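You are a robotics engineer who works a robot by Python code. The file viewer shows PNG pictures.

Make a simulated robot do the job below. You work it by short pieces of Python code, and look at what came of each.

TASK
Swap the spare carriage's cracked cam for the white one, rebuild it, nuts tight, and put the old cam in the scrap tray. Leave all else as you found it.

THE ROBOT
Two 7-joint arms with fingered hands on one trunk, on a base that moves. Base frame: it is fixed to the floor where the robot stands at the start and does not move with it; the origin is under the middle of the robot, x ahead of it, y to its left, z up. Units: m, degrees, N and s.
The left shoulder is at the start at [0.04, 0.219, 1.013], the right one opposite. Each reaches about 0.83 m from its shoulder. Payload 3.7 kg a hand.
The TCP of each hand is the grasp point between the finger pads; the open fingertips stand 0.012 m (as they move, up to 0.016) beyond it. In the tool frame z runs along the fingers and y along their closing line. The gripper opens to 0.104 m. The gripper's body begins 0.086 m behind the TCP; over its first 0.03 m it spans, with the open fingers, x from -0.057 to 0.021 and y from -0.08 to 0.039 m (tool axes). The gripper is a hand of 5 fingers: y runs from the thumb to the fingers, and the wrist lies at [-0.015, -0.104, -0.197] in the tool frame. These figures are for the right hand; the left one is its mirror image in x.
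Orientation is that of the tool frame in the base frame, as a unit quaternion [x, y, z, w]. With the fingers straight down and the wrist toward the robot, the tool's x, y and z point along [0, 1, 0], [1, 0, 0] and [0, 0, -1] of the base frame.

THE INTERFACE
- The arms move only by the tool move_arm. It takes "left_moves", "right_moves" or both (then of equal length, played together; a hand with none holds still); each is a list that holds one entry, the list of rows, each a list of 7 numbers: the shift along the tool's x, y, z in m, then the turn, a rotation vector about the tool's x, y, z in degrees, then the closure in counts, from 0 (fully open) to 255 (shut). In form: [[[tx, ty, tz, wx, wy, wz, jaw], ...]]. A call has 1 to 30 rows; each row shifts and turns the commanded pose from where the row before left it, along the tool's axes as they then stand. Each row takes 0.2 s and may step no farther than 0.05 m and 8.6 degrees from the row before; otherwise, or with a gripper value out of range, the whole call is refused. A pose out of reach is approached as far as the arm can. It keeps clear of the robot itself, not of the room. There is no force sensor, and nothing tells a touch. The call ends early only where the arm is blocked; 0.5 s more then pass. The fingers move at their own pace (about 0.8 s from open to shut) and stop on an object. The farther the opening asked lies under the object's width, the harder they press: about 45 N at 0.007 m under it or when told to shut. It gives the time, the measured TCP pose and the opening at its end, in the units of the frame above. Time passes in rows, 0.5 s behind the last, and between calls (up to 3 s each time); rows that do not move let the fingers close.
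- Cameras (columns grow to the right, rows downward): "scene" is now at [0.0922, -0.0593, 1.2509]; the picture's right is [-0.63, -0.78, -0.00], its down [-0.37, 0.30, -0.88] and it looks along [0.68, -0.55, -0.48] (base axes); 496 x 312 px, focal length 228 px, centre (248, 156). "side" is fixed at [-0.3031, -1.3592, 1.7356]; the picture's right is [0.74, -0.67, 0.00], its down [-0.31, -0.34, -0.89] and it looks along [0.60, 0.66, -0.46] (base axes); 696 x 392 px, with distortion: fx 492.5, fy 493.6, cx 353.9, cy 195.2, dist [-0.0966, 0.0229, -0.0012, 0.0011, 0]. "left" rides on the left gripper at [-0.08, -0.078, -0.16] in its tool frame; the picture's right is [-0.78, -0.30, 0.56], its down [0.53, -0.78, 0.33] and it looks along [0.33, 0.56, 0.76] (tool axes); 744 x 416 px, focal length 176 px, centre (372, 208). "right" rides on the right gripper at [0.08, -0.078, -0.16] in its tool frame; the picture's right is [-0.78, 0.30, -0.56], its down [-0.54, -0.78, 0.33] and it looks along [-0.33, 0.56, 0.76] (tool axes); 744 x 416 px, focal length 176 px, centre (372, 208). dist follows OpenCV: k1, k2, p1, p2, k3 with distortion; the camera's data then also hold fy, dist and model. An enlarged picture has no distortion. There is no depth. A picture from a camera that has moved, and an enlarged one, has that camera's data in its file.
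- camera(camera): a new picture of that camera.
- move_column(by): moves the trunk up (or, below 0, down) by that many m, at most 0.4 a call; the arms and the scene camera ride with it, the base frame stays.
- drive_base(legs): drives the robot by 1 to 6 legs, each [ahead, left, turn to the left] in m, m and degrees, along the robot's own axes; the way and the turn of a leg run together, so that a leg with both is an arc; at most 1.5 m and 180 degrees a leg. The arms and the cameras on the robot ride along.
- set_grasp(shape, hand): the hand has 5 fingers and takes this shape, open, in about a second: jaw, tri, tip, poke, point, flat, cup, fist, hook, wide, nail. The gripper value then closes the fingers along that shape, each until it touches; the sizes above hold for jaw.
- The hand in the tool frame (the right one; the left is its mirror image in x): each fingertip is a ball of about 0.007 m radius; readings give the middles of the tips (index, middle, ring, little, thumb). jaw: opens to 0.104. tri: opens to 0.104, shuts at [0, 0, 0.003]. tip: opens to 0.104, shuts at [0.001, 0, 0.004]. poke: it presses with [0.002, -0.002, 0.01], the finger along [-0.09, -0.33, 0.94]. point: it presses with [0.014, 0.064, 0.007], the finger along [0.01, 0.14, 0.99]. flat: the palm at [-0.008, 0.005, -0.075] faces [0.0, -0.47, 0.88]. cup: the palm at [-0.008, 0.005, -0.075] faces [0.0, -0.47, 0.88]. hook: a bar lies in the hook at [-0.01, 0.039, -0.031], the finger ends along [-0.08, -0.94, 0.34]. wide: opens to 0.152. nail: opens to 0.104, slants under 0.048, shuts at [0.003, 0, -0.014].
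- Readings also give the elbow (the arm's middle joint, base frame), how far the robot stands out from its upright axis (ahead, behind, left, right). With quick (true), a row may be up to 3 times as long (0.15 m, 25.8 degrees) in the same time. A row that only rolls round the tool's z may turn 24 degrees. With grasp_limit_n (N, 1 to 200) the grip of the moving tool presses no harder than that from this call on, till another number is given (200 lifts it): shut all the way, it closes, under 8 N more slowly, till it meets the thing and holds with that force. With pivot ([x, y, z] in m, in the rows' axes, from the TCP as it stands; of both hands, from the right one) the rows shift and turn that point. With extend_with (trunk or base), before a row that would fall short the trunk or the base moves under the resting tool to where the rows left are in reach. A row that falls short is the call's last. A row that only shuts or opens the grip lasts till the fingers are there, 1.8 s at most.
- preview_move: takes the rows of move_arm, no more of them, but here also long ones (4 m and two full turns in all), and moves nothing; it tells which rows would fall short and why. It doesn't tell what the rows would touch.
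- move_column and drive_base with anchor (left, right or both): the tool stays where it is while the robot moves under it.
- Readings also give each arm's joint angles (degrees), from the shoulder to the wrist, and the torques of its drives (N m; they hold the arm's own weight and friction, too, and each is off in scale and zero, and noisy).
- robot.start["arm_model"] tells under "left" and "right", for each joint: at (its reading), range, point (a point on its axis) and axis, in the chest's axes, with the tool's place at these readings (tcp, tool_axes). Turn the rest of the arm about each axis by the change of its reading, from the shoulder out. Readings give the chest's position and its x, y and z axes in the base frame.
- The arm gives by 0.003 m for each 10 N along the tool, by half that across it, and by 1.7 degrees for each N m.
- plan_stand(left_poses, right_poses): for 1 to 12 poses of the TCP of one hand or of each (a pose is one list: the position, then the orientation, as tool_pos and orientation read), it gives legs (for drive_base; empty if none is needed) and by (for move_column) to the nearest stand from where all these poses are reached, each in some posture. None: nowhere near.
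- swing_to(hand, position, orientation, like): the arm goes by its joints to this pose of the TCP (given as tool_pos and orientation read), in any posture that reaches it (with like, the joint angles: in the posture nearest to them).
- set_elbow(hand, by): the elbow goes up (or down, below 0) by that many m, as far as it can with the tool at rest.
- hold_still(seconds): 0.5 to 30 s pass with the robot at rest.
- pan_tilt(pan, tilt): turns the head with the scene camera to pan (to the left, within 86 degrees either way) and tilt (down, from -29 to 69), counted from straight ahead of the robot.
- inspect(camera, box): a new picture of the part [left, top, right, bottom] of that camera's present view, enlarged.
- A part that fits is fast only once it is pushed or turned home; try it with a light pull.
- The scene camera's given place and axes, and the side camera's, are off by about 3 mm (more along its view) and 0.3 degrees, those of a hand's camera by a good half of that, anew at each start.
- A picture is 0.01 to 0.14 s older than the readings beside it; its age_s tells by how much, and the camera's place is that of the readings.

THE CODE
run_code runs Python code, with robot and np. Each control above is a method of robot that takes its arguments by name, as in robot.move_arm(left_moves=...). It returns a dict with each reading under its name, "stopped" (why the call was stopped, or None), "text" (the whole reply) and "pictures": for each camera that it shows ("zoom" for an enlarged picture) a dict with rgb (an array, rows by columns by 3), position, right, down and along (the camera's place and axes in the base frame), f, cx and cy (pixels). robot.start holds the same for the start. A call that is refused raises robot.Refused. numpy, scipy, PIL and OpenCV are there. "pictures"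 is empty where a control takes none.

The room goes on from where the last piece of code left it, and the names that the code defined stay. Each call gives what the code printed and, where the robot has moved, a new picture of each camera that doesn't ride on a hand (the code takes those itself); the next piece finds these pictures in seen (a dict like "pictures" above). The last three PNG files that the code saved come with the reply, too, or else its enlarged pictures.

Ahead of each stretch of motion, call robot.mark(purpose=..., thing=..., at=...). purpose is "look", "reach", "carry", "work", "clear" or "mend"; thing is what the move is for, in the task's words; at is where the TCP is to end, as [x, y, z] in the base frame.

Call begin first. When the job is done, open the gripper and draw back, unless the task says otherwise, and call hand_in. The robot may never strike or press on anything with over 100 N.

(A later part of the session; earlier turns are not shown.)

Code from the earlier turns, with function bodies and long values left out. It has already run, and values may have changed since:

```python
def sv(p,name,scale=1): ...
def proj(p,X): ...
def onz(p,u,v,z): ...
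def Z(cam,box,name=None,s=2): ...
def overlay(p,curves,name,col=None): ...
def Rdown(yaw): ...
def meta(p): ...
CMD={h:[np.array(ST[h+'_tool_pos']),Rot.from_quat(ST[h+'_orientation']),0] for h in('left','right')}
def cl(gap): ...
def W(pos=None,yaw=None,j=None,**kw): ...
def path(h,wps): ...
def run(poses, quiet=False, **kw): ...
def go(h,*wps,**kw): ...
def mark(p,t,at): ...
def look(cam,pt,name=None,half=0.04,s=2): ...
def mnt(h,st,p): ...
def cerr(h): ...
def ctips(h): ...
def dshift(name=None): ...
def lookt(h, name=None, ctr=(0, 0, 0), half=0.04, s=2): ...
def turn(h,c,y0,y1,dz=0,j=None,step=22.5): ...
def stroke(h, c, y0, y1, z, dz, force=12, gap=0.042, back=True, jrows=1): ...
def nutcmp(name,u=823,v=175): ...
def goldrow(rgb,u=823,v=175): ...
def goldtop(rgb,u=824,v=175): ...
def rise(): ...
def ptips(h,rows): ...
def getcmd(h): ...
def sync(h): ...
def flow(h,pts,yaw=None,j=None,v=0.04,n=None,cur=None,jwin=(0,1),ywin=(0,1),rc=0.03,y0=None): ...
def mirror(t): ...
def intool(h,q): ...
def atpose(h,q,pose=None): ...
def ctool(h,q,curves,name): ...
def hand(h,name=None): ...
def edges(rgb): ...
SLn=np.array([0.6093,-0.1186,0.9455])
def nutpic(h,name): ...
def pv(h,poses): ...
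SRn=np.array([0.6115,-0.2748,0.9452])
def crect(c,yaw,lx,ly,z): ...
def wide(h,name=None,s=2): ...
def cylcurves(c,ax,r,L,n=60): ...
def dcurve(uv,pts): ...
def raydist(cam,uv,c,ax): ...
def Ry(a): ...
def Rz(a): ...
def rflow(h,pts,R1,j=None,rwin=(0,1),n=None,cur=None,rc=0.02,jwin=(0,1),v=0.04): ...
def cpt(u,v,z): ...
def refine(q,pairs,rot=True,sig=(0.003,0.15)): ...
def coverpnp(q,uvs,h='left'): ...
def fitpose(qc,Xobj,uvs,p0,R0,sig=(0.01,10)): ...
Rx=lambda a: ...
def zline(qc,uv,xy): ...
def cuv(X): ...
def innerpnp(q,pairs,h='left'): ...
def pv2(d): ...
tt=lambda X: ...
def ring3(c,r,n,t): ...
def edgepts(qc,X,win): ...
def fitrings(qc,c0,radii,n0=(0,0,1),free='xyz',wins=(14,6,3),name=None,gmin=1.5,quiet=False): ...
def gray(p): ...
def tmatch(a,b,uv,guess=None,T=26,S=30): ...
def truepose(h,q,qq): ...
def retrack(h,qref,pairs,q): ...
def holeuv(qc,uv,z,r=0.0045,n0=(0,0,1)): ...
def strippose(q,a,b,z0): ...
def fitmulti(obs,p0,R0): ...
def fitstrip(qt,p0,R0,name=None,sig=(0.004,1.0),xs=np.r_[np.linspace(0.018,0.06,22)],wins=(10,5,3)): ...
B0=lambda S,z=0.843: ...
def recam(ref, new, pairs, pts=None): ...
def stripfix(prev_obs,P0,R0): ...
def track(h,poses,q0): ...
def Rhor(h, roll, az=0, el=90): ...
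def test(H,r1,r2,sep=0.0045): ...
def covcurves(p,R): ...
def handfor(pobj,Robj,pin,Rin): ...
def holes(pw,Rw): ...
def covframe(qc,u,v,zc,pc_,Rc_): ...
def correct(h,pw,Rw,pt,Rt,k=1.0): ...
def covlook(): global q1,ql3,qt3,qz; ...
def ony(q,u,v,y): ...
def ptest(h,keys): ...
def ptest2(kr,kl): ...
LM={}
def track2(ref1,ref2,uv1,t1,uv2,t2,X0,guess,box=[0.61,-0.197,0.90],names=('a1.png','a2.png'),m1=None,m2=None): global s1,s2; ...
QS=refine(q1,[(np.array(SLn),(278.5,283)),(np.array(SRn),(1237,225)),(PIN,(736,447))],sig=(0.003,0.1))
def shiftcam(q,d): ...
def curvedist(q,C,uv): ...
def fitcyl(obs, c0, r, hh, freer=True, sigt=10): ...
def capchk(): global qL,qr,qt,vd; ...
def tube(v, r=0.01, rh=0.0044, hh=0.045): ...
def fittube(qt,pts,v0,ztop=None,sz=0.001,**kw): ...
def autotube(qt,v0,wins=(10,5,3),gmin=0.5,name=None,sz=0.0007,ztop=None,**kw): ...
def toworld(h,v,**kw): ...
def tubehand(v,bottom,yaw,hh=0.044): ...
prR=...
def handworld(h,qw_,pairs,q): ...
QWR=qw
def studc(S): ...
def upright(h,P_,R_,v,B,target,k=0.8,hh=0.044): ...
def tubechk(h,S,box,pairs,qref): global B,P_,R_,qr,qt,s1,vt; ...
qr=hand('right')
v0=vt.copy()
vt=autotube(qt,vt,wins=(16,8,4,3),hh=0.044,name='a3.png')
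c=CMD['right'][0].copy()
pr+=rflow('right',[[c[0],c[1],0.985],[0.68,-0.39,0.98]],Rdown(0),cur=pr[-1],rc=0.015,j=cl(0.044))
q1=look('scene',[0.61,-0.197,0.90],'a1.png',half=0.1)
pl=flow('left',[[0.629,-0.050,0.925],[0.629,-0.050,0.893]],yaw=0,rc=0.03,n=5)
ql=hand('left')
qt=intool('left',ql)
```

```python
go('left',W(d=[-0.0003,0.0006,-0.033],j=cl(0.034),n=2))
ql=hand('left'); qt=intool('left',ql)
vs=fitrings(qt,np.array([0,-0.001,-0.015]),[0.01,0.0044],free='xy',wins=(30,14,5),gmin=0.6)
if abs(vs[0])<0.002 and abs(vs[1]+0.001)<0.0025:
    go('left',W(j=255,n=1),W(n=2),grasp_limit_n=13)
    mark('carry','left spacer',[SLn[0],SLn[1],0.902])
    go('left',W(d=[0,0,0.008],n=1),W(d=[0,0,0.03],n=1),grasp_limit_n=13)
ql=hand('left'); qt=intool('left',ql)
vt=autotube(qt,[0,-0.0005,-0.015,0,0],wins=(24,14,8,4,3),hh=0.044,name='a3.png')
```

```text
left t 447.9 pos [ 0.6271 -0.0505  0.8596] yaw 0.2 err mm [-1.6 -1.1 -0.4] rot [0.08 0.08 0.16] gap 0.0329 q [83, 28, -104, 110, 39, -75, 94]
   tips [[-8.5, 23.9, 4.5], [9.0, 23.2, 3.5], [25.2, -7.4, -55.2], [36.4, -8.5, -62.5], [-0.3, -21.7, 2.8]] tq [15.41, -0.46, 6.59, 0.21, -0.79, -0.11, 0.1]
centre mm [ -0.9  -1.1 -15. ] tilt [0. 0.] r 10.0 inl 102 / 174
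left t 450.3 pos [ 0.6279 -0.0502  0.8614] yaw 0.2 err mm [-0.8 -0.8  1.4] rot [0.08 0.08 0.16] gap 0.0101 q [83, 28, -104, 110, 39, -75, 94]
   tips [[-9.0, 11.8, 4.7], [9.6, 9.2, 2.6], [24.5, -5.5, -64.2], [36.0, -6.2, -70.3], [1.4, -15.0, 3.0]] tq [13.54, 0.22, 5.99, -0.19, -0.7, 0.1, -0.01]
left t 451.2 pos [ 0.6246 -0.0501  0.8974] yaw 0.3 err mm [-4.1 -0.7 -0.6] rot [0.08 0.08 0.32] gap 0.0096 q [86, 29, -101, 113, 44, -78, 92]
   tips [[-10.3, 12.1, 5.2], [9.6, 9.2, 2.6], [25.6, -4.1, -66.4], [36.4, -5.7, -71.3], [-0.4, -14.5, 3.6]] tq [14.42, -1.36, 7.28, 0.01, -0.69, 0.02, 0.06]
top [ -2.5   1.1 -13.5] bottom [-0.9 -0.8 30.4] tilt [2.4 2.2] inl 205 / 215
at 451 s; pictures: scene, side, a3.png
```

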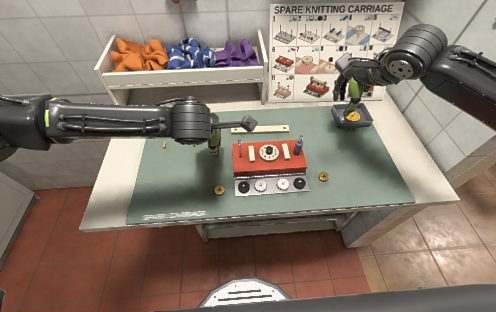

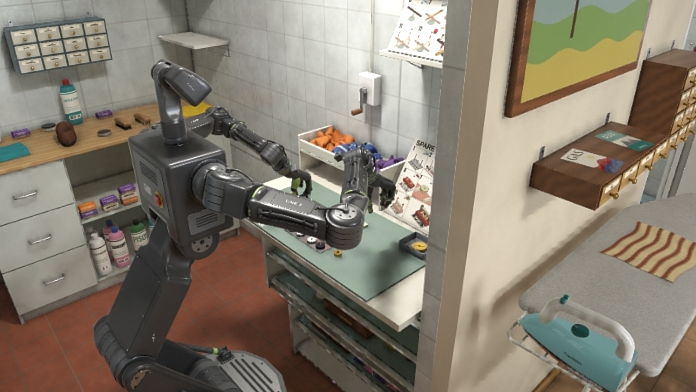

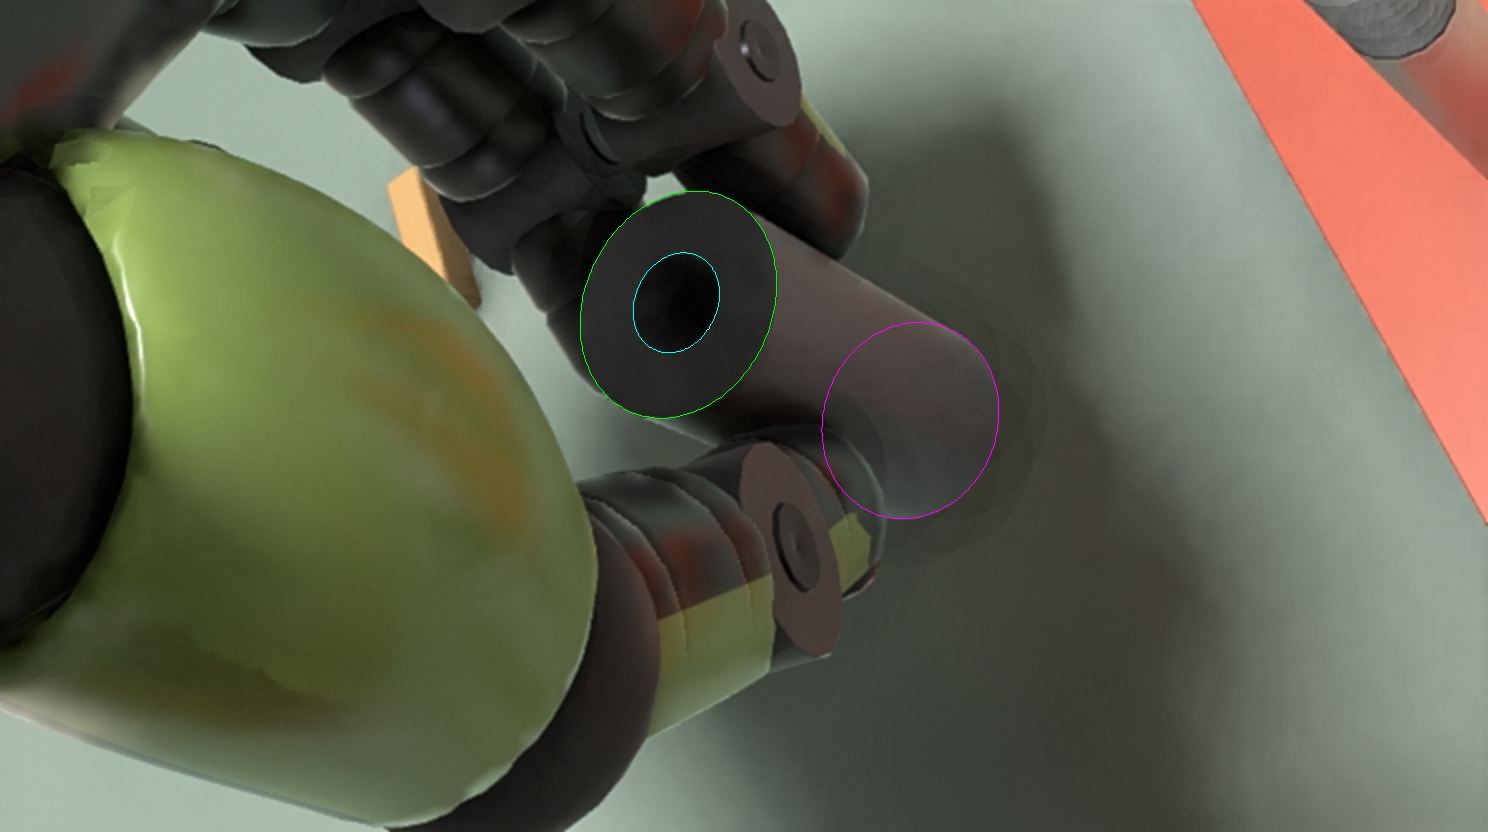

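```python
vt=autotube(qt,vt,wins=(4,3),hh=0.044,ztop=-0.0148,sz=0.0004)
ph,Rh=tubehand(vt,np.array(SLn)+[0,0.0015,0.005],0); print(ph)
c=CMD['left'][0].copy()
pl=rflow('left',[[c[0],c[1],0.96],[c[0]-0.005,c[1]-0.02,0.993],[ph[0],ph[1],0.993],ph],Rh,rc=0.012,n=8)
print(np.round([x[0] for x in pl],3))
if pv('left',pl): run({'left':pl},grasp_limit_n=13)
ql=hand('left'); qt=intool('left',ql)
vt=autotube(qt,vt,wins=(16,8,4,3),hh=0.044,name='a2.png')
qw=Z('left',[344,110,704,312]); qw['raw']=meta(qw); sv(qw,'a3.png')
q1=look('scene',[0.61,-0.197,0.90],'a1.png',half=0.1)
```

```text
top [ -2.5   1.1 -13.5] bottom [-0.9 -0.8 30.4] tilt [2.4 2.2] inl 205 / 215
[ 0.60880645 -0.11508876  0.98088466]
[[ 0.629 -0.049  0.909]
 [ 0.629 -0.049  0.927]
 [ 0.629 -0.049  0.95 ]
 [ 0.627 -0.057  0.973]
 [ 0.622 -0.073  0.992]
 [ 0.615 -0.095  0.993]
 [ 0.61  -0.112  0.991]
 [ 0.609 -0.115  0.981]]
left t 453.2 pos [ 0.6087 -0.1147  0.983 ] yaw 0.3 err mm [-0.1  0.4  2.1] rot [-0.02 -0.06  0.24] gap 0.0103 q [95, 20, -95, 114, 54, -87, 97]
   tips [[-9.5, 12.2, 5.2], [9.6, 9.2, 2.6], [25.6, -4.1, -66.4], [36.4, -5.7, -71.3], [-0.4, -14.5, 3.6]] tq [14.84, -1.27, 6.66, -0.53, -0.89, -0.06, 0.1]
top [ -2.2   1.1 -13.4] bottom [-0.4 -0.7 30.5] tilt [2.3 2.4] inl 213 / 215
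at 453 s; pictures: scene, side, a2.png, a3.png, a1.png
```

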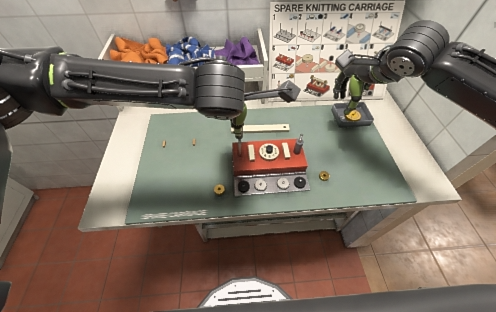

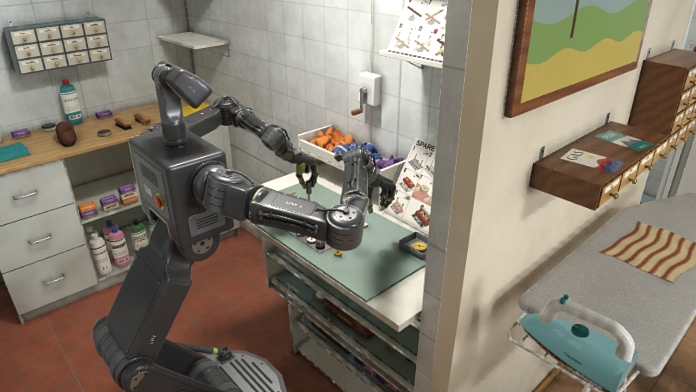

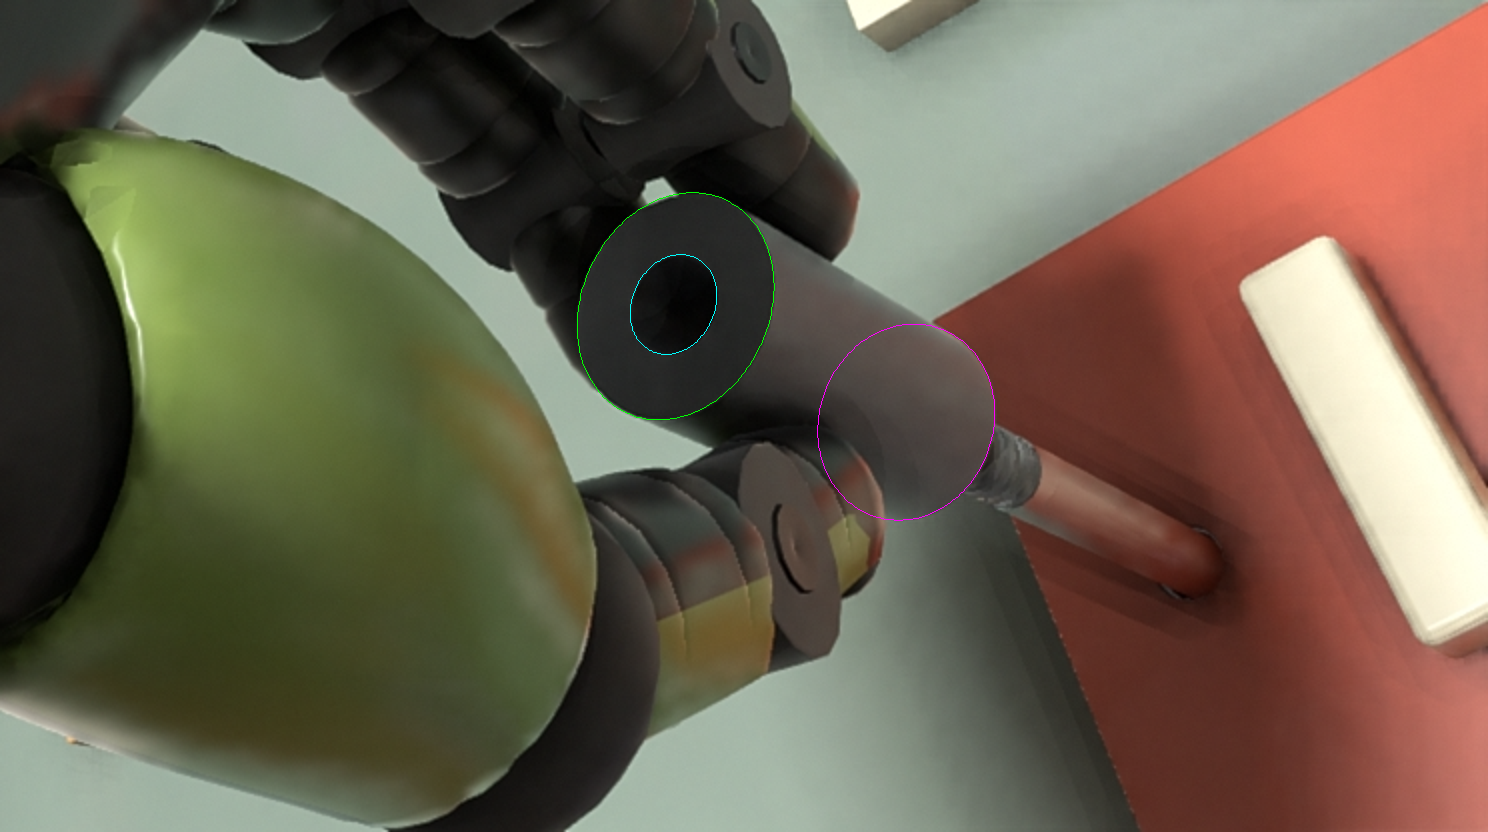

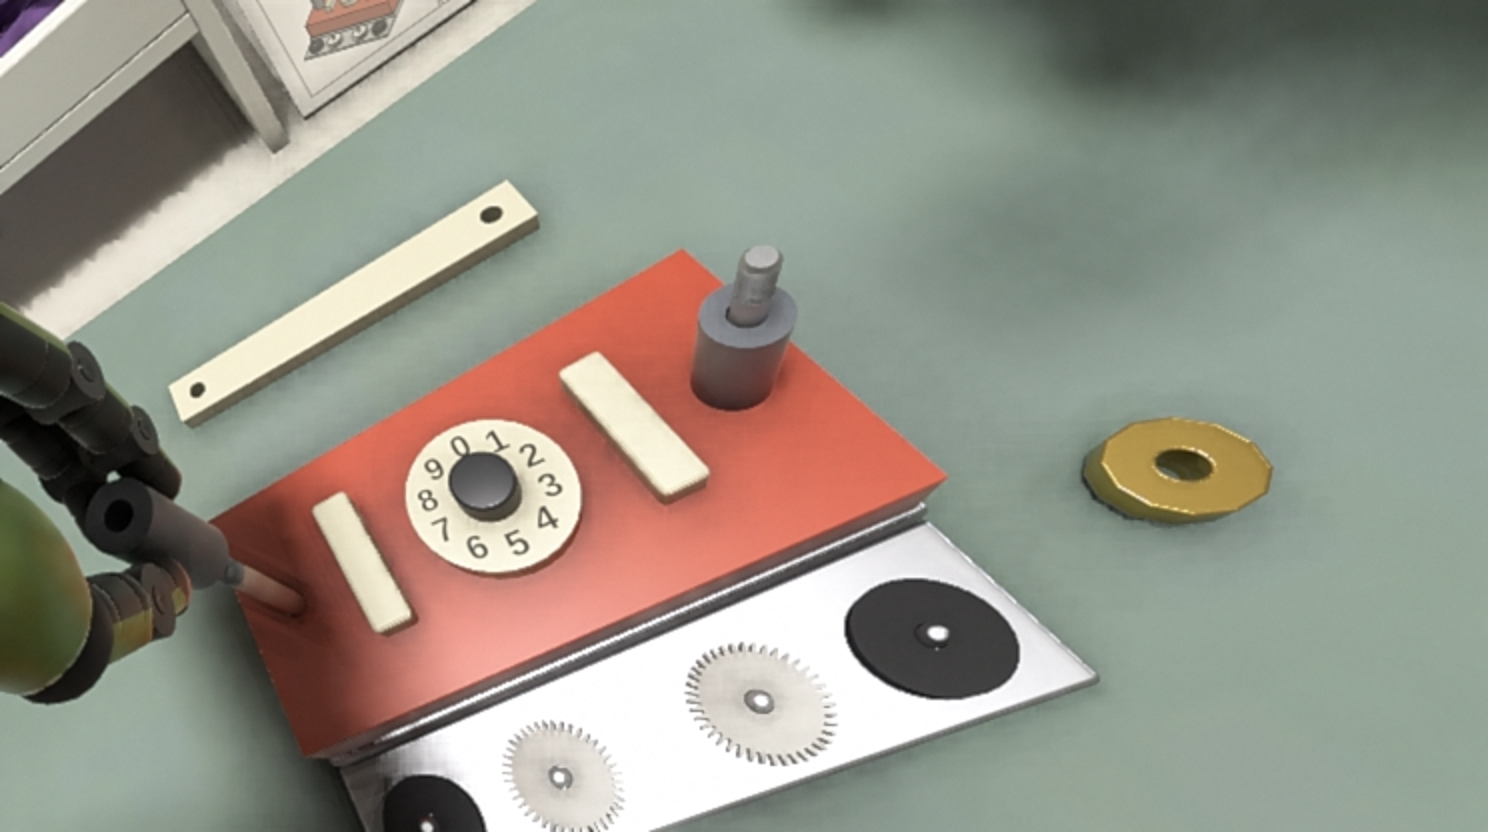

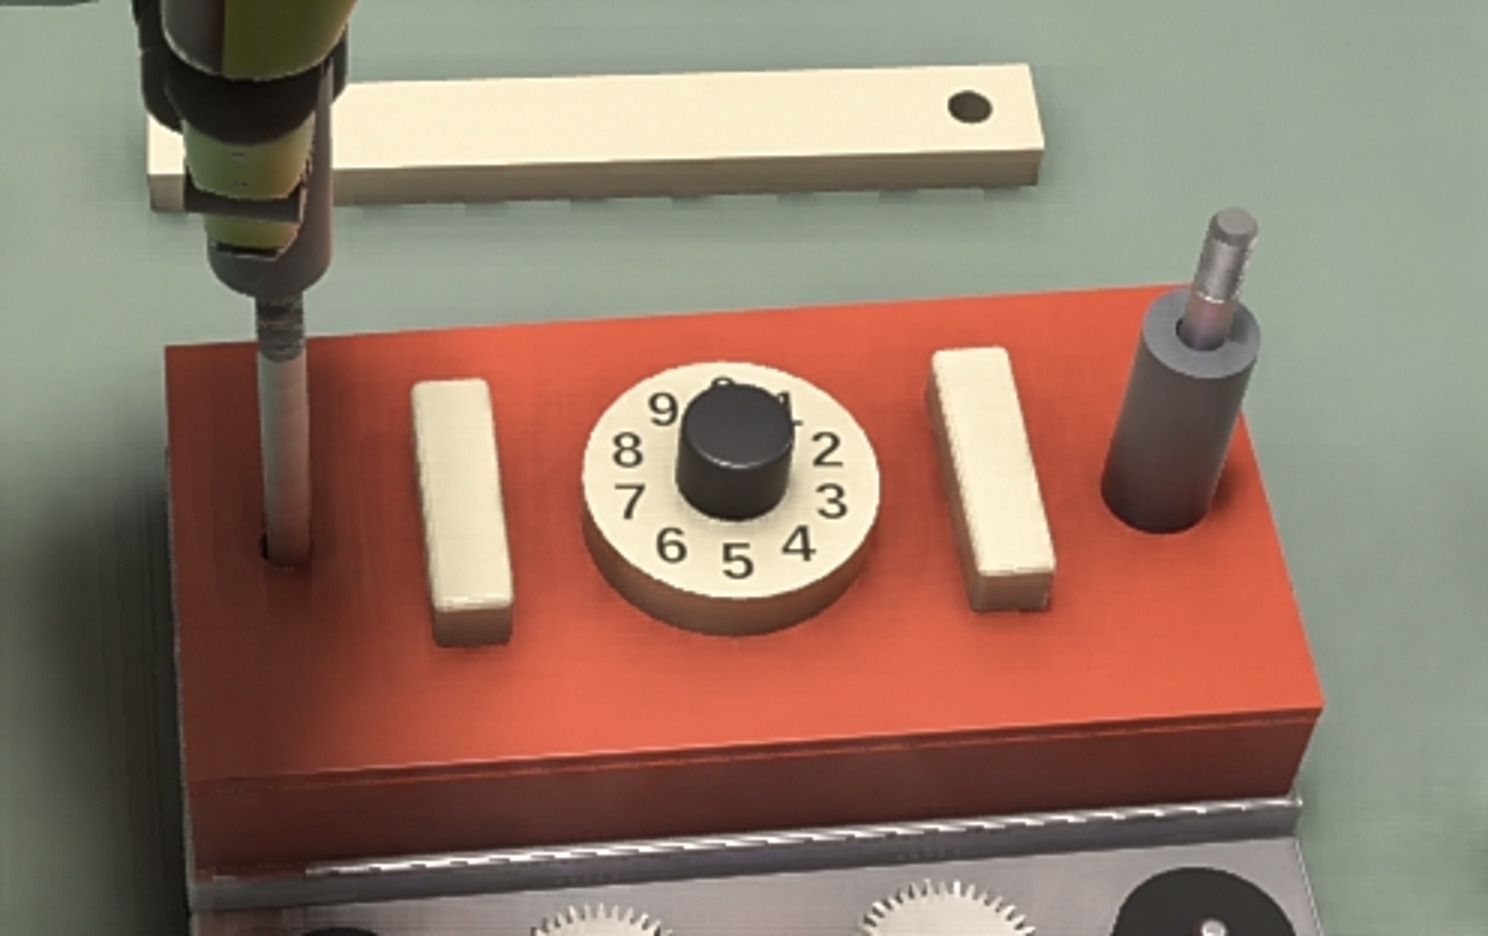

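```python
SL3=[(onz(QS,u,v,z),(u,v)) for u,v,z in [(278.5,283,0.9455),(1237,225,0.9452),(185,783,0.872),(1327,711,0.872),(162,348,0.872),(433,610,0.884),(513,606,0.884),(983,577,0.884),(1057,573,0.884),(630,504,0.884),(833,504,0.884),(738,564,0.884)]]
def recam3(ref,new,marks,T=22):
    a,b=gray(ref),gray(new); prs=[]
    for X,uv in marks:
        w,mx=tmatch(a,b,uv,proj(new,X)[0],T=T,S=20)
        if w is not None and mx>0.85: prs.append((X,w))
    print(len(prs),'marks',end=' '); return refine(new,prs,sig=(0.003,0.05))
s1=recam3(QS,q1,SL3)
prL=[(np.array(SRn),(763,258)),(LM['cFR'],(683,249)),(LM['cNR'],(948,477)),(LM['cNL'],(305,757)),(LM['hL'],(296,607))]
QWL=qw; P_,R_=handworld('left',qw,prL,ql)
C,n=tube(vt,hh=0.044); B=P_+R_.apply(vt[:3]+n*0.044); print('bottom - stud top',((B-SLn)*1000).round(1),'axis',R_.apply(-n).round(3))
vb=fitrings(s1,B,[0.01],free='xy',wins=(10,4),gmin=2.5,quiet=True); print('scene',((vb[:3]-SLn)*1000).round(1))
overlay(s1,[P_+R_.apply(c) for c in C.values()]+studc(SLn),'a1.png')
overlay(atpose('left',ql,[P_,R_]),[P_+R_.apply(c) for c in C.values()]+studc(SLn),'a3.png')
q2=look('side',[0.61,-0.197,0.90],'a2.png',half=0.08)
```

```text
10 marks refine [-0.5  0.7 -1.9] [-0.01 -0.01 -0.02] res px [-0.3 -0.3  0.3 -0.4 -1.1  0.4  0.3 -0.4  0.5  0.6 -0.4 -0.1  0.1  0.1
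  0.1  0.   0.2  0.1  0.2  0. ]
refine [-0.8 -3.4  0.4] [-0.24  0.1   0.06] res px [-0.3 -0.6 -0.7  1.3  0.8  0.  -0.1 -0.1  0.1 -0.6]
true-cmd [ 2.2 -0.9  1.1] [0.03 0.26 0.05]
bottom - stud top [2.2 1.2 6. ] axis [ 0.003 -0.004  1.   ]
scene [1.4 1.1 6. ]
at 453 s; pictures: a1.png, a3.png, a2.png
```

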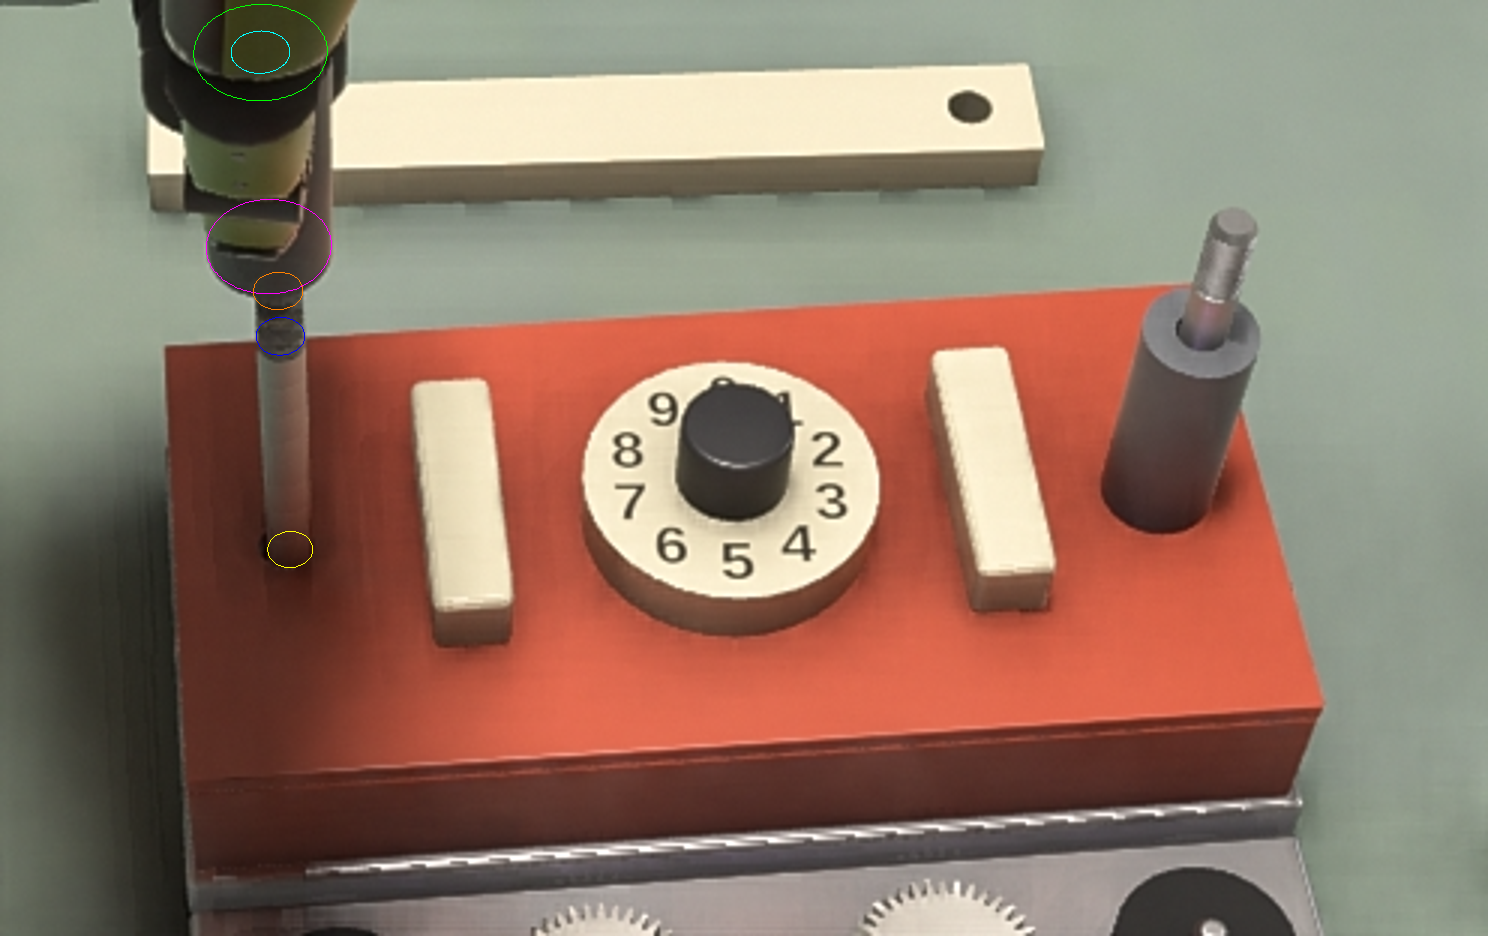

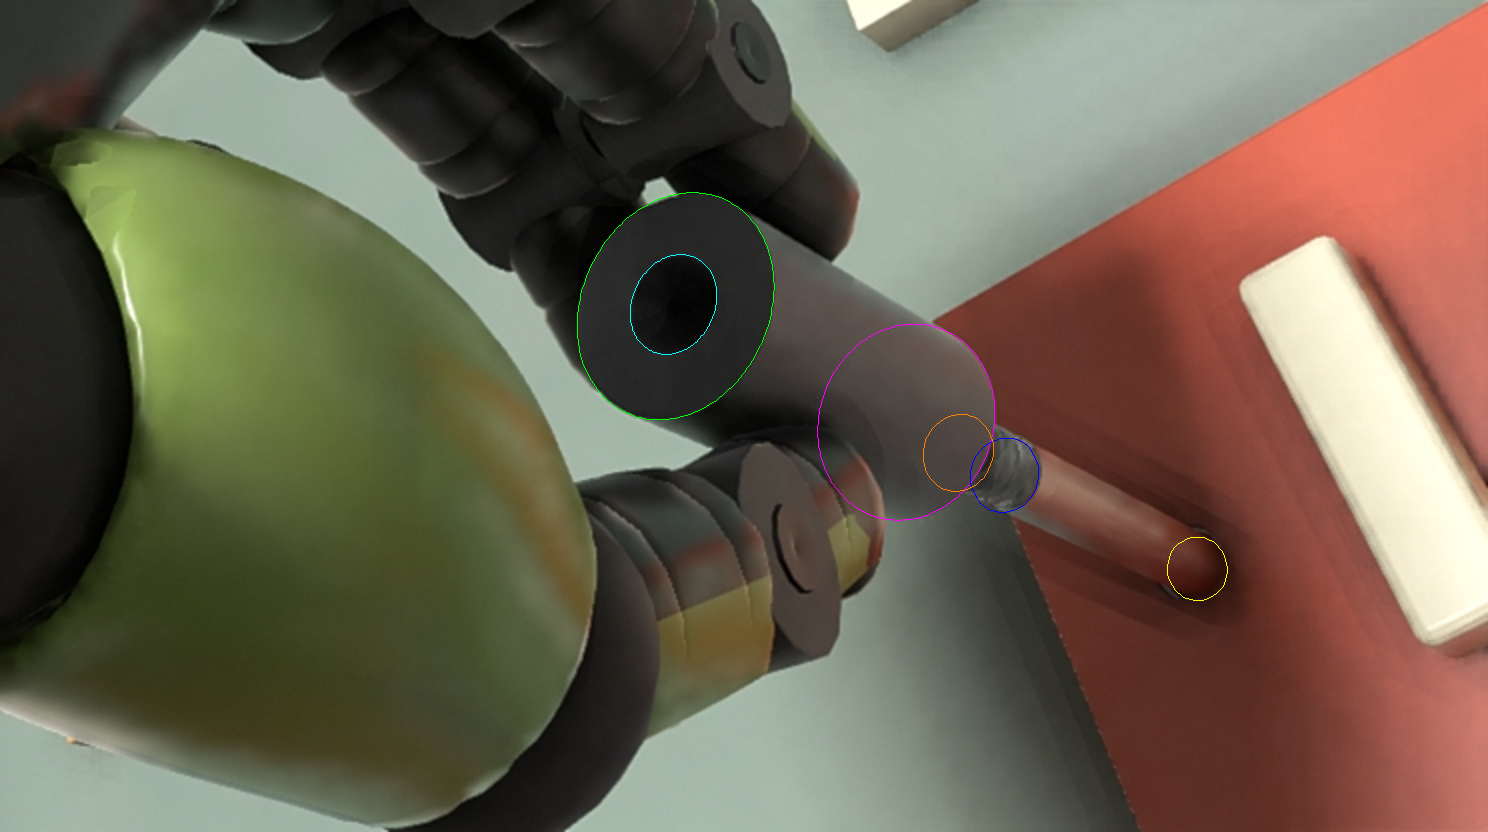

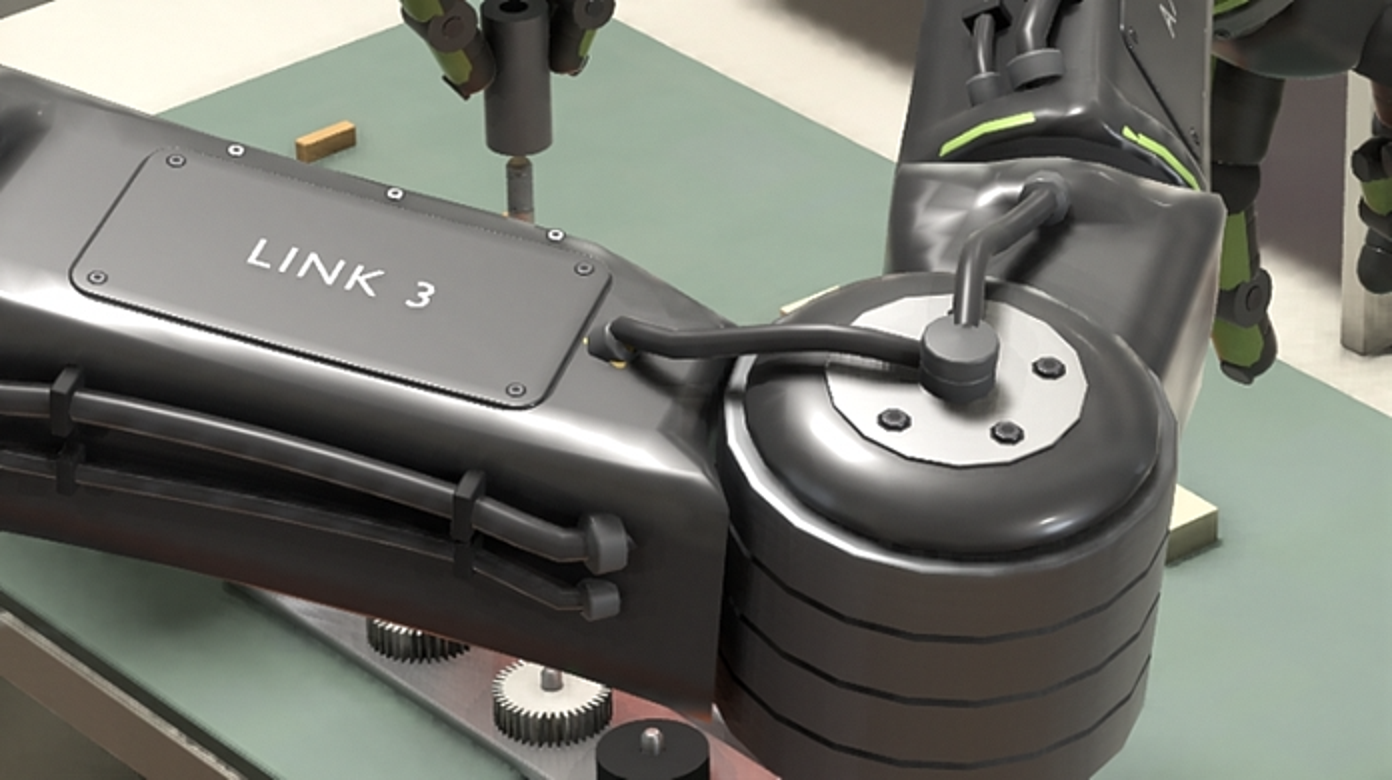

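```python
def tubechk(h,S,box,pairs,qref):
    global qr,qt,vt,P_,R_,B,s1
    qr=hand(h); qt=intool(h,qr); vt=autotube(qt,vt,wins=(16,8,4,3),hh=0.044)
    qw=Z(h,box); qw['raw']=meta(qw); qa=atpose(h,qw); a,b=gray(qref),gray(qw); new=[]
    for X,uv in pairs:
        w,mx=tmatch(a,b,uv,proj(qa,X)[0],T=20,S=24)
        if w is not None and mx>0.75: new.append((X,w))
    print(len(new),'tracked'); P_,R_=handworld(h,qw,new,qr)
    C,n=tube(vt,hh=0.044); B=P_+R_.apply(vt[:3]+n*0.044); print('bottom - stud top',((B-S)*1000).round(1),'axis',R_.apply(-n).round(3))
    s1=recam3(QS,look('scene',[0.61,-0.197,0.90],None,half=0.1),SL3)
    vb=fitrings(s1,B,[0.01],free='xy',wins=(8,4),gmin=2.5,quiet=True); print('scene',((vb[:3]-S)*1000).round(1))
    overlay(s1,[P_+R_.apply(c) for c in C.values()]+studc(S),'a1.png')
go('left',W(d=[-0.0011,-0.001,-0.0035],n=1),grasp_limit_n=13)
tubechk('left',SLn,[344,110,704,312],prL,QWL); q2=look('side',[0.61,-0.197,0.90],'a2.png',half=0.08)
```

```text
left t 453.7 pos [ 0.6075 -0.1166  0.9781] yaw 0.2 err mm [-0.2 -0.5  0.7] rot [-0.02  0.26  0.16] gap 0.0097 q [95, 20, -95, 114, 53, -87, 98]
   tips [[-9.5, 12.2, 5.2], [8.6, 8.7, 2.9], [25.6, -4.1, -66.4], [36.4, -5.7, -71.3], [-0.1, -13.6, 2.7]] tq [14.53, -0.88, 5.87, -0.85, -0.96, -0.04, 0.13]
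top [ -1.6   1.5 -13.2] bottom [-1.3 -1.  30.7] tilt [3.3 0.4] inl 198 / 212
5 tracked
refine [-0.8 -3.7 -1.4] [-0.22  0.15  0.11] res px [-0.1 -0.3 -0.4  1.3  0.6 -0.8 -2.1 -0.1  1.9  0.1]
true-cmd [ 1.5 -1.7  2.5] [ 0.01  0.29 -0.02]
bottom - stud top [-0.  -1.6  3.8] axis [0.019 0.031 0.999]
10 marks refine [-0.6  0.7 -1.8] [-0.01  0.   -0.02] res px [-0.7 -0.4  0.5 -0.5 -0.5  0.5 -0.3 -0.6  0.1  0.5 -0.1 -0.   0.2  0.4
  0.2  0.1  0.3  0.1  0.3  0.1]
scene [-1.2 -1.9  3.8]
at 454 s; pictures: scene, side, a1.png, a2.png
```

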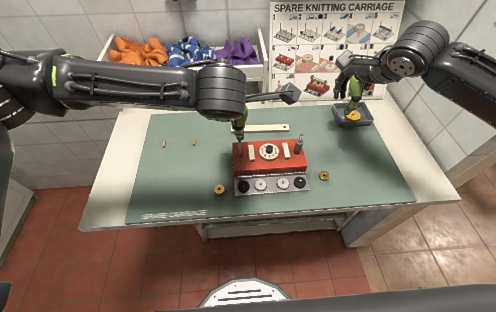

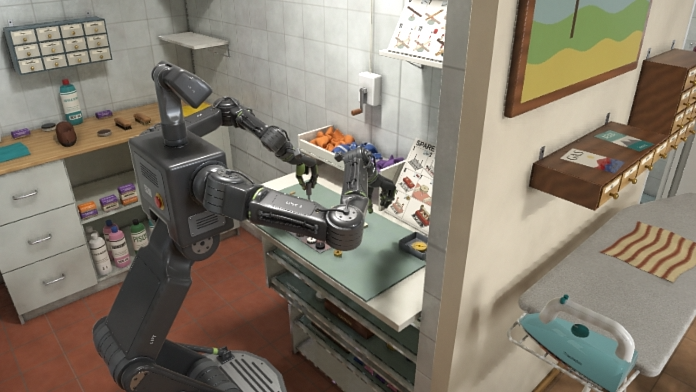

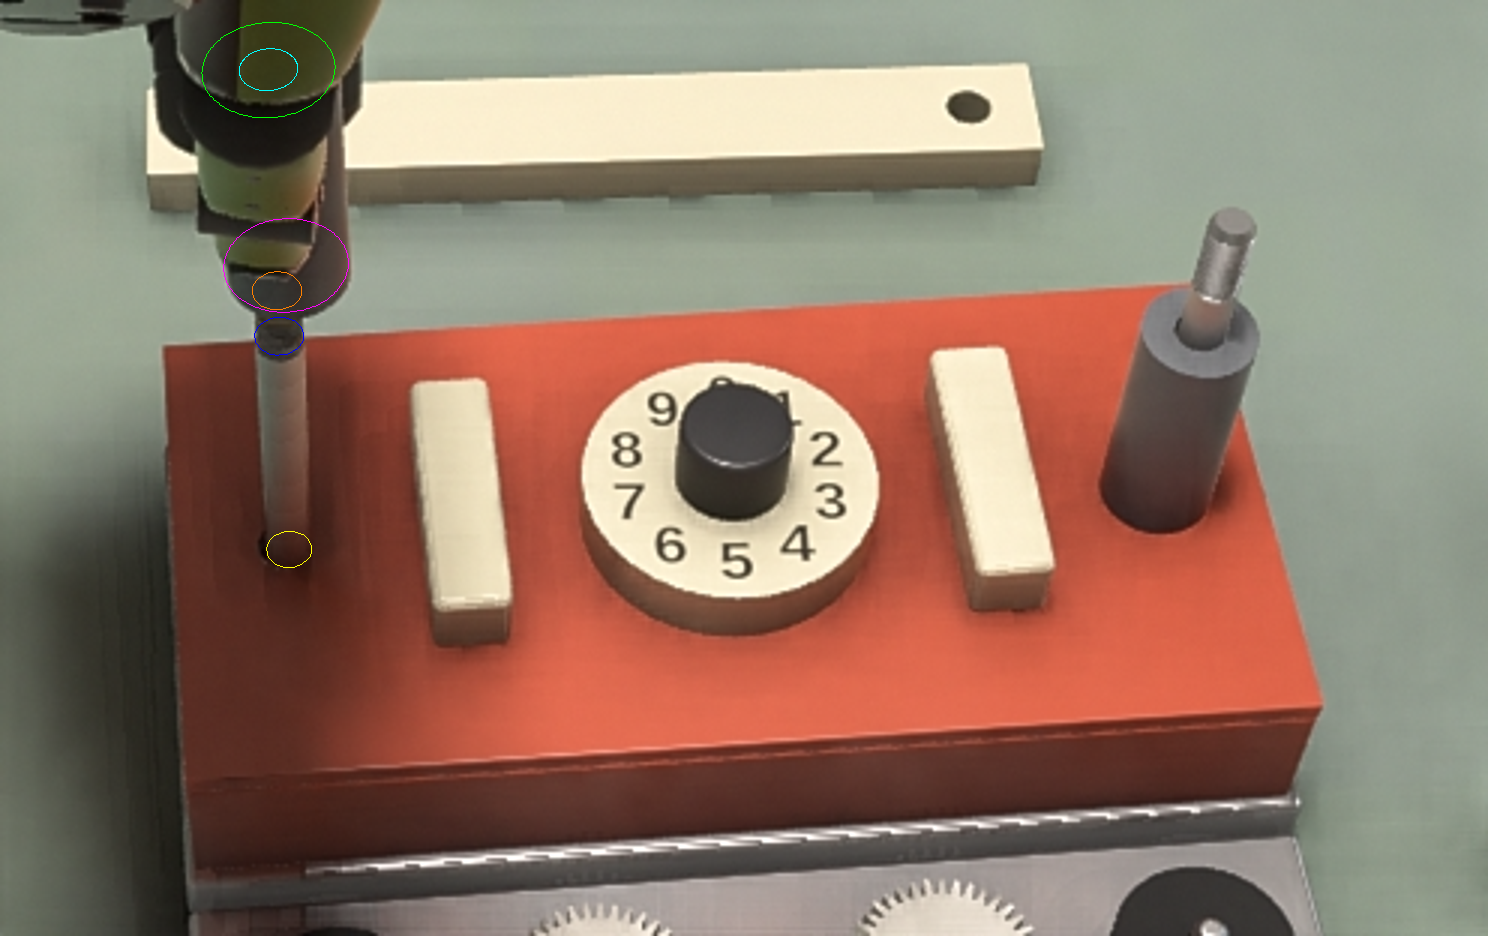

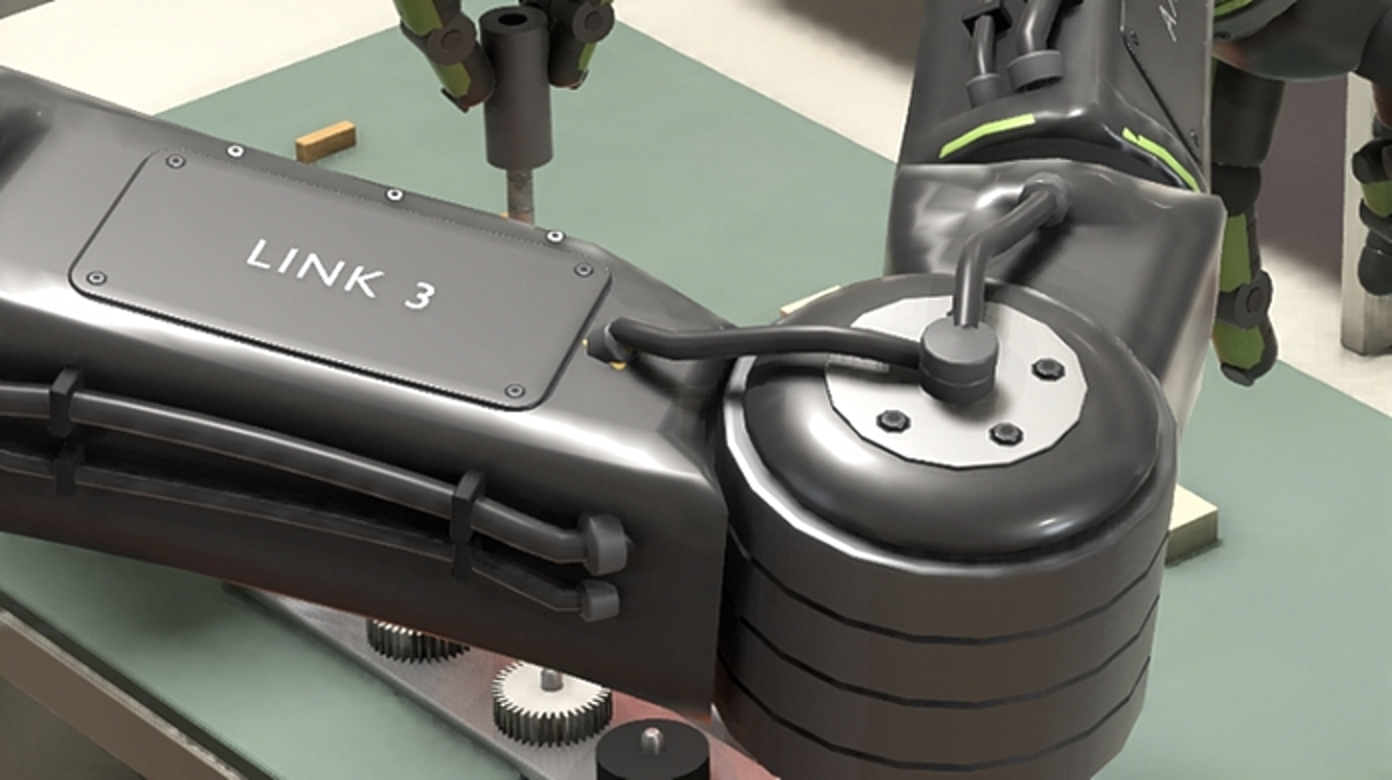

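```python
print(CMD['left'][0],CMD['left'][1].as_rotvec(degrees=True),CMD['left'][2])
```

```text
[ 0.60770645 -0.11608876  0.97738466] [124.96956609 124.96956609   0.29789777] 255.0
at 454 s; pictures: none, as the robot has not moved
```

```python
print('B-S',(B-SLn)*1000)
p1,R1=upright('left',P_,R_,vt,B,SLn+[0,0,0.003],k=0.65)
print((p1-CMD['left'][0])*1000,(R1*CMD['left'][1].inv()).as_rotvec(degrees=True))
mark('carry','left spacer',[0.609,-0.118,0.903])
go('left',W(p1,R1,n=2))
tubechk('left',SLn,[344,110,704,312],prL,QWL)
look('side',SLn+[0,0,0.01],'a2.png',half=0.05)
```

```text
B-S [-0.01072272 -1.63191657  3.75065696]
[-0.59015536  0.12129424 -0.69802272] [ 1.75498808e+00 -1.11548860e+00 -8.68488183e-15]
left t 454.4 pos [ 0.6072 -0.1159  0.9777] yaw 0.0 err mm [0.1 0.1 1. ] rot [ 0.09 -0.    0.06] gap 0.0097 q [95, 18, -96, 114, 52, -88, 98]
   tips [[-9.5, 12.2, 5.2], [8.6, 8.7, 2.9], [25.6, -4.1, -66.4], [36.4, -5.7, -71.3], [1.2, -14.3, 2.5]] tq [14.89, -0.9, 6.69, -1.16, -0.96, -0.16, 0.08]
top [ -1.5   1.5 -13.3] bottom [-1.5 -1.2 30.7] tilt [3.5 0. ] inl 206 / 214
5 tracked
refine [-1.5 -4.2 -0.4] [-0.26  0.22  0.3 ] res px [ 0.1 -0.4 -0.6  1.4  0.6 -1.1 -4.5 -0.7  4.5  1.3]
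true-cmd [ 2.4 -1.2  2.2] [ 0.09  0.42 -0.16]
bottom - stud top [ 0.7 -0.2  2.8] axis [0.005 0.005 1.   ]
10 marks refine [-0.7  0.6 -1.8] [-0.01  0.   -0.02] res px [-0.8 -0.4  0.4 -0.5 -0.5  0.5 -0.3 -0.8 -0.   0.8  0.  -0.1  0.4  0.4
  0.2  0.1  0.3  0.1  0.2  0. ]
scene [-1.1 -0.6  2.8]
at 454 s; pictures: scene, side, a1.png, a2.png
```

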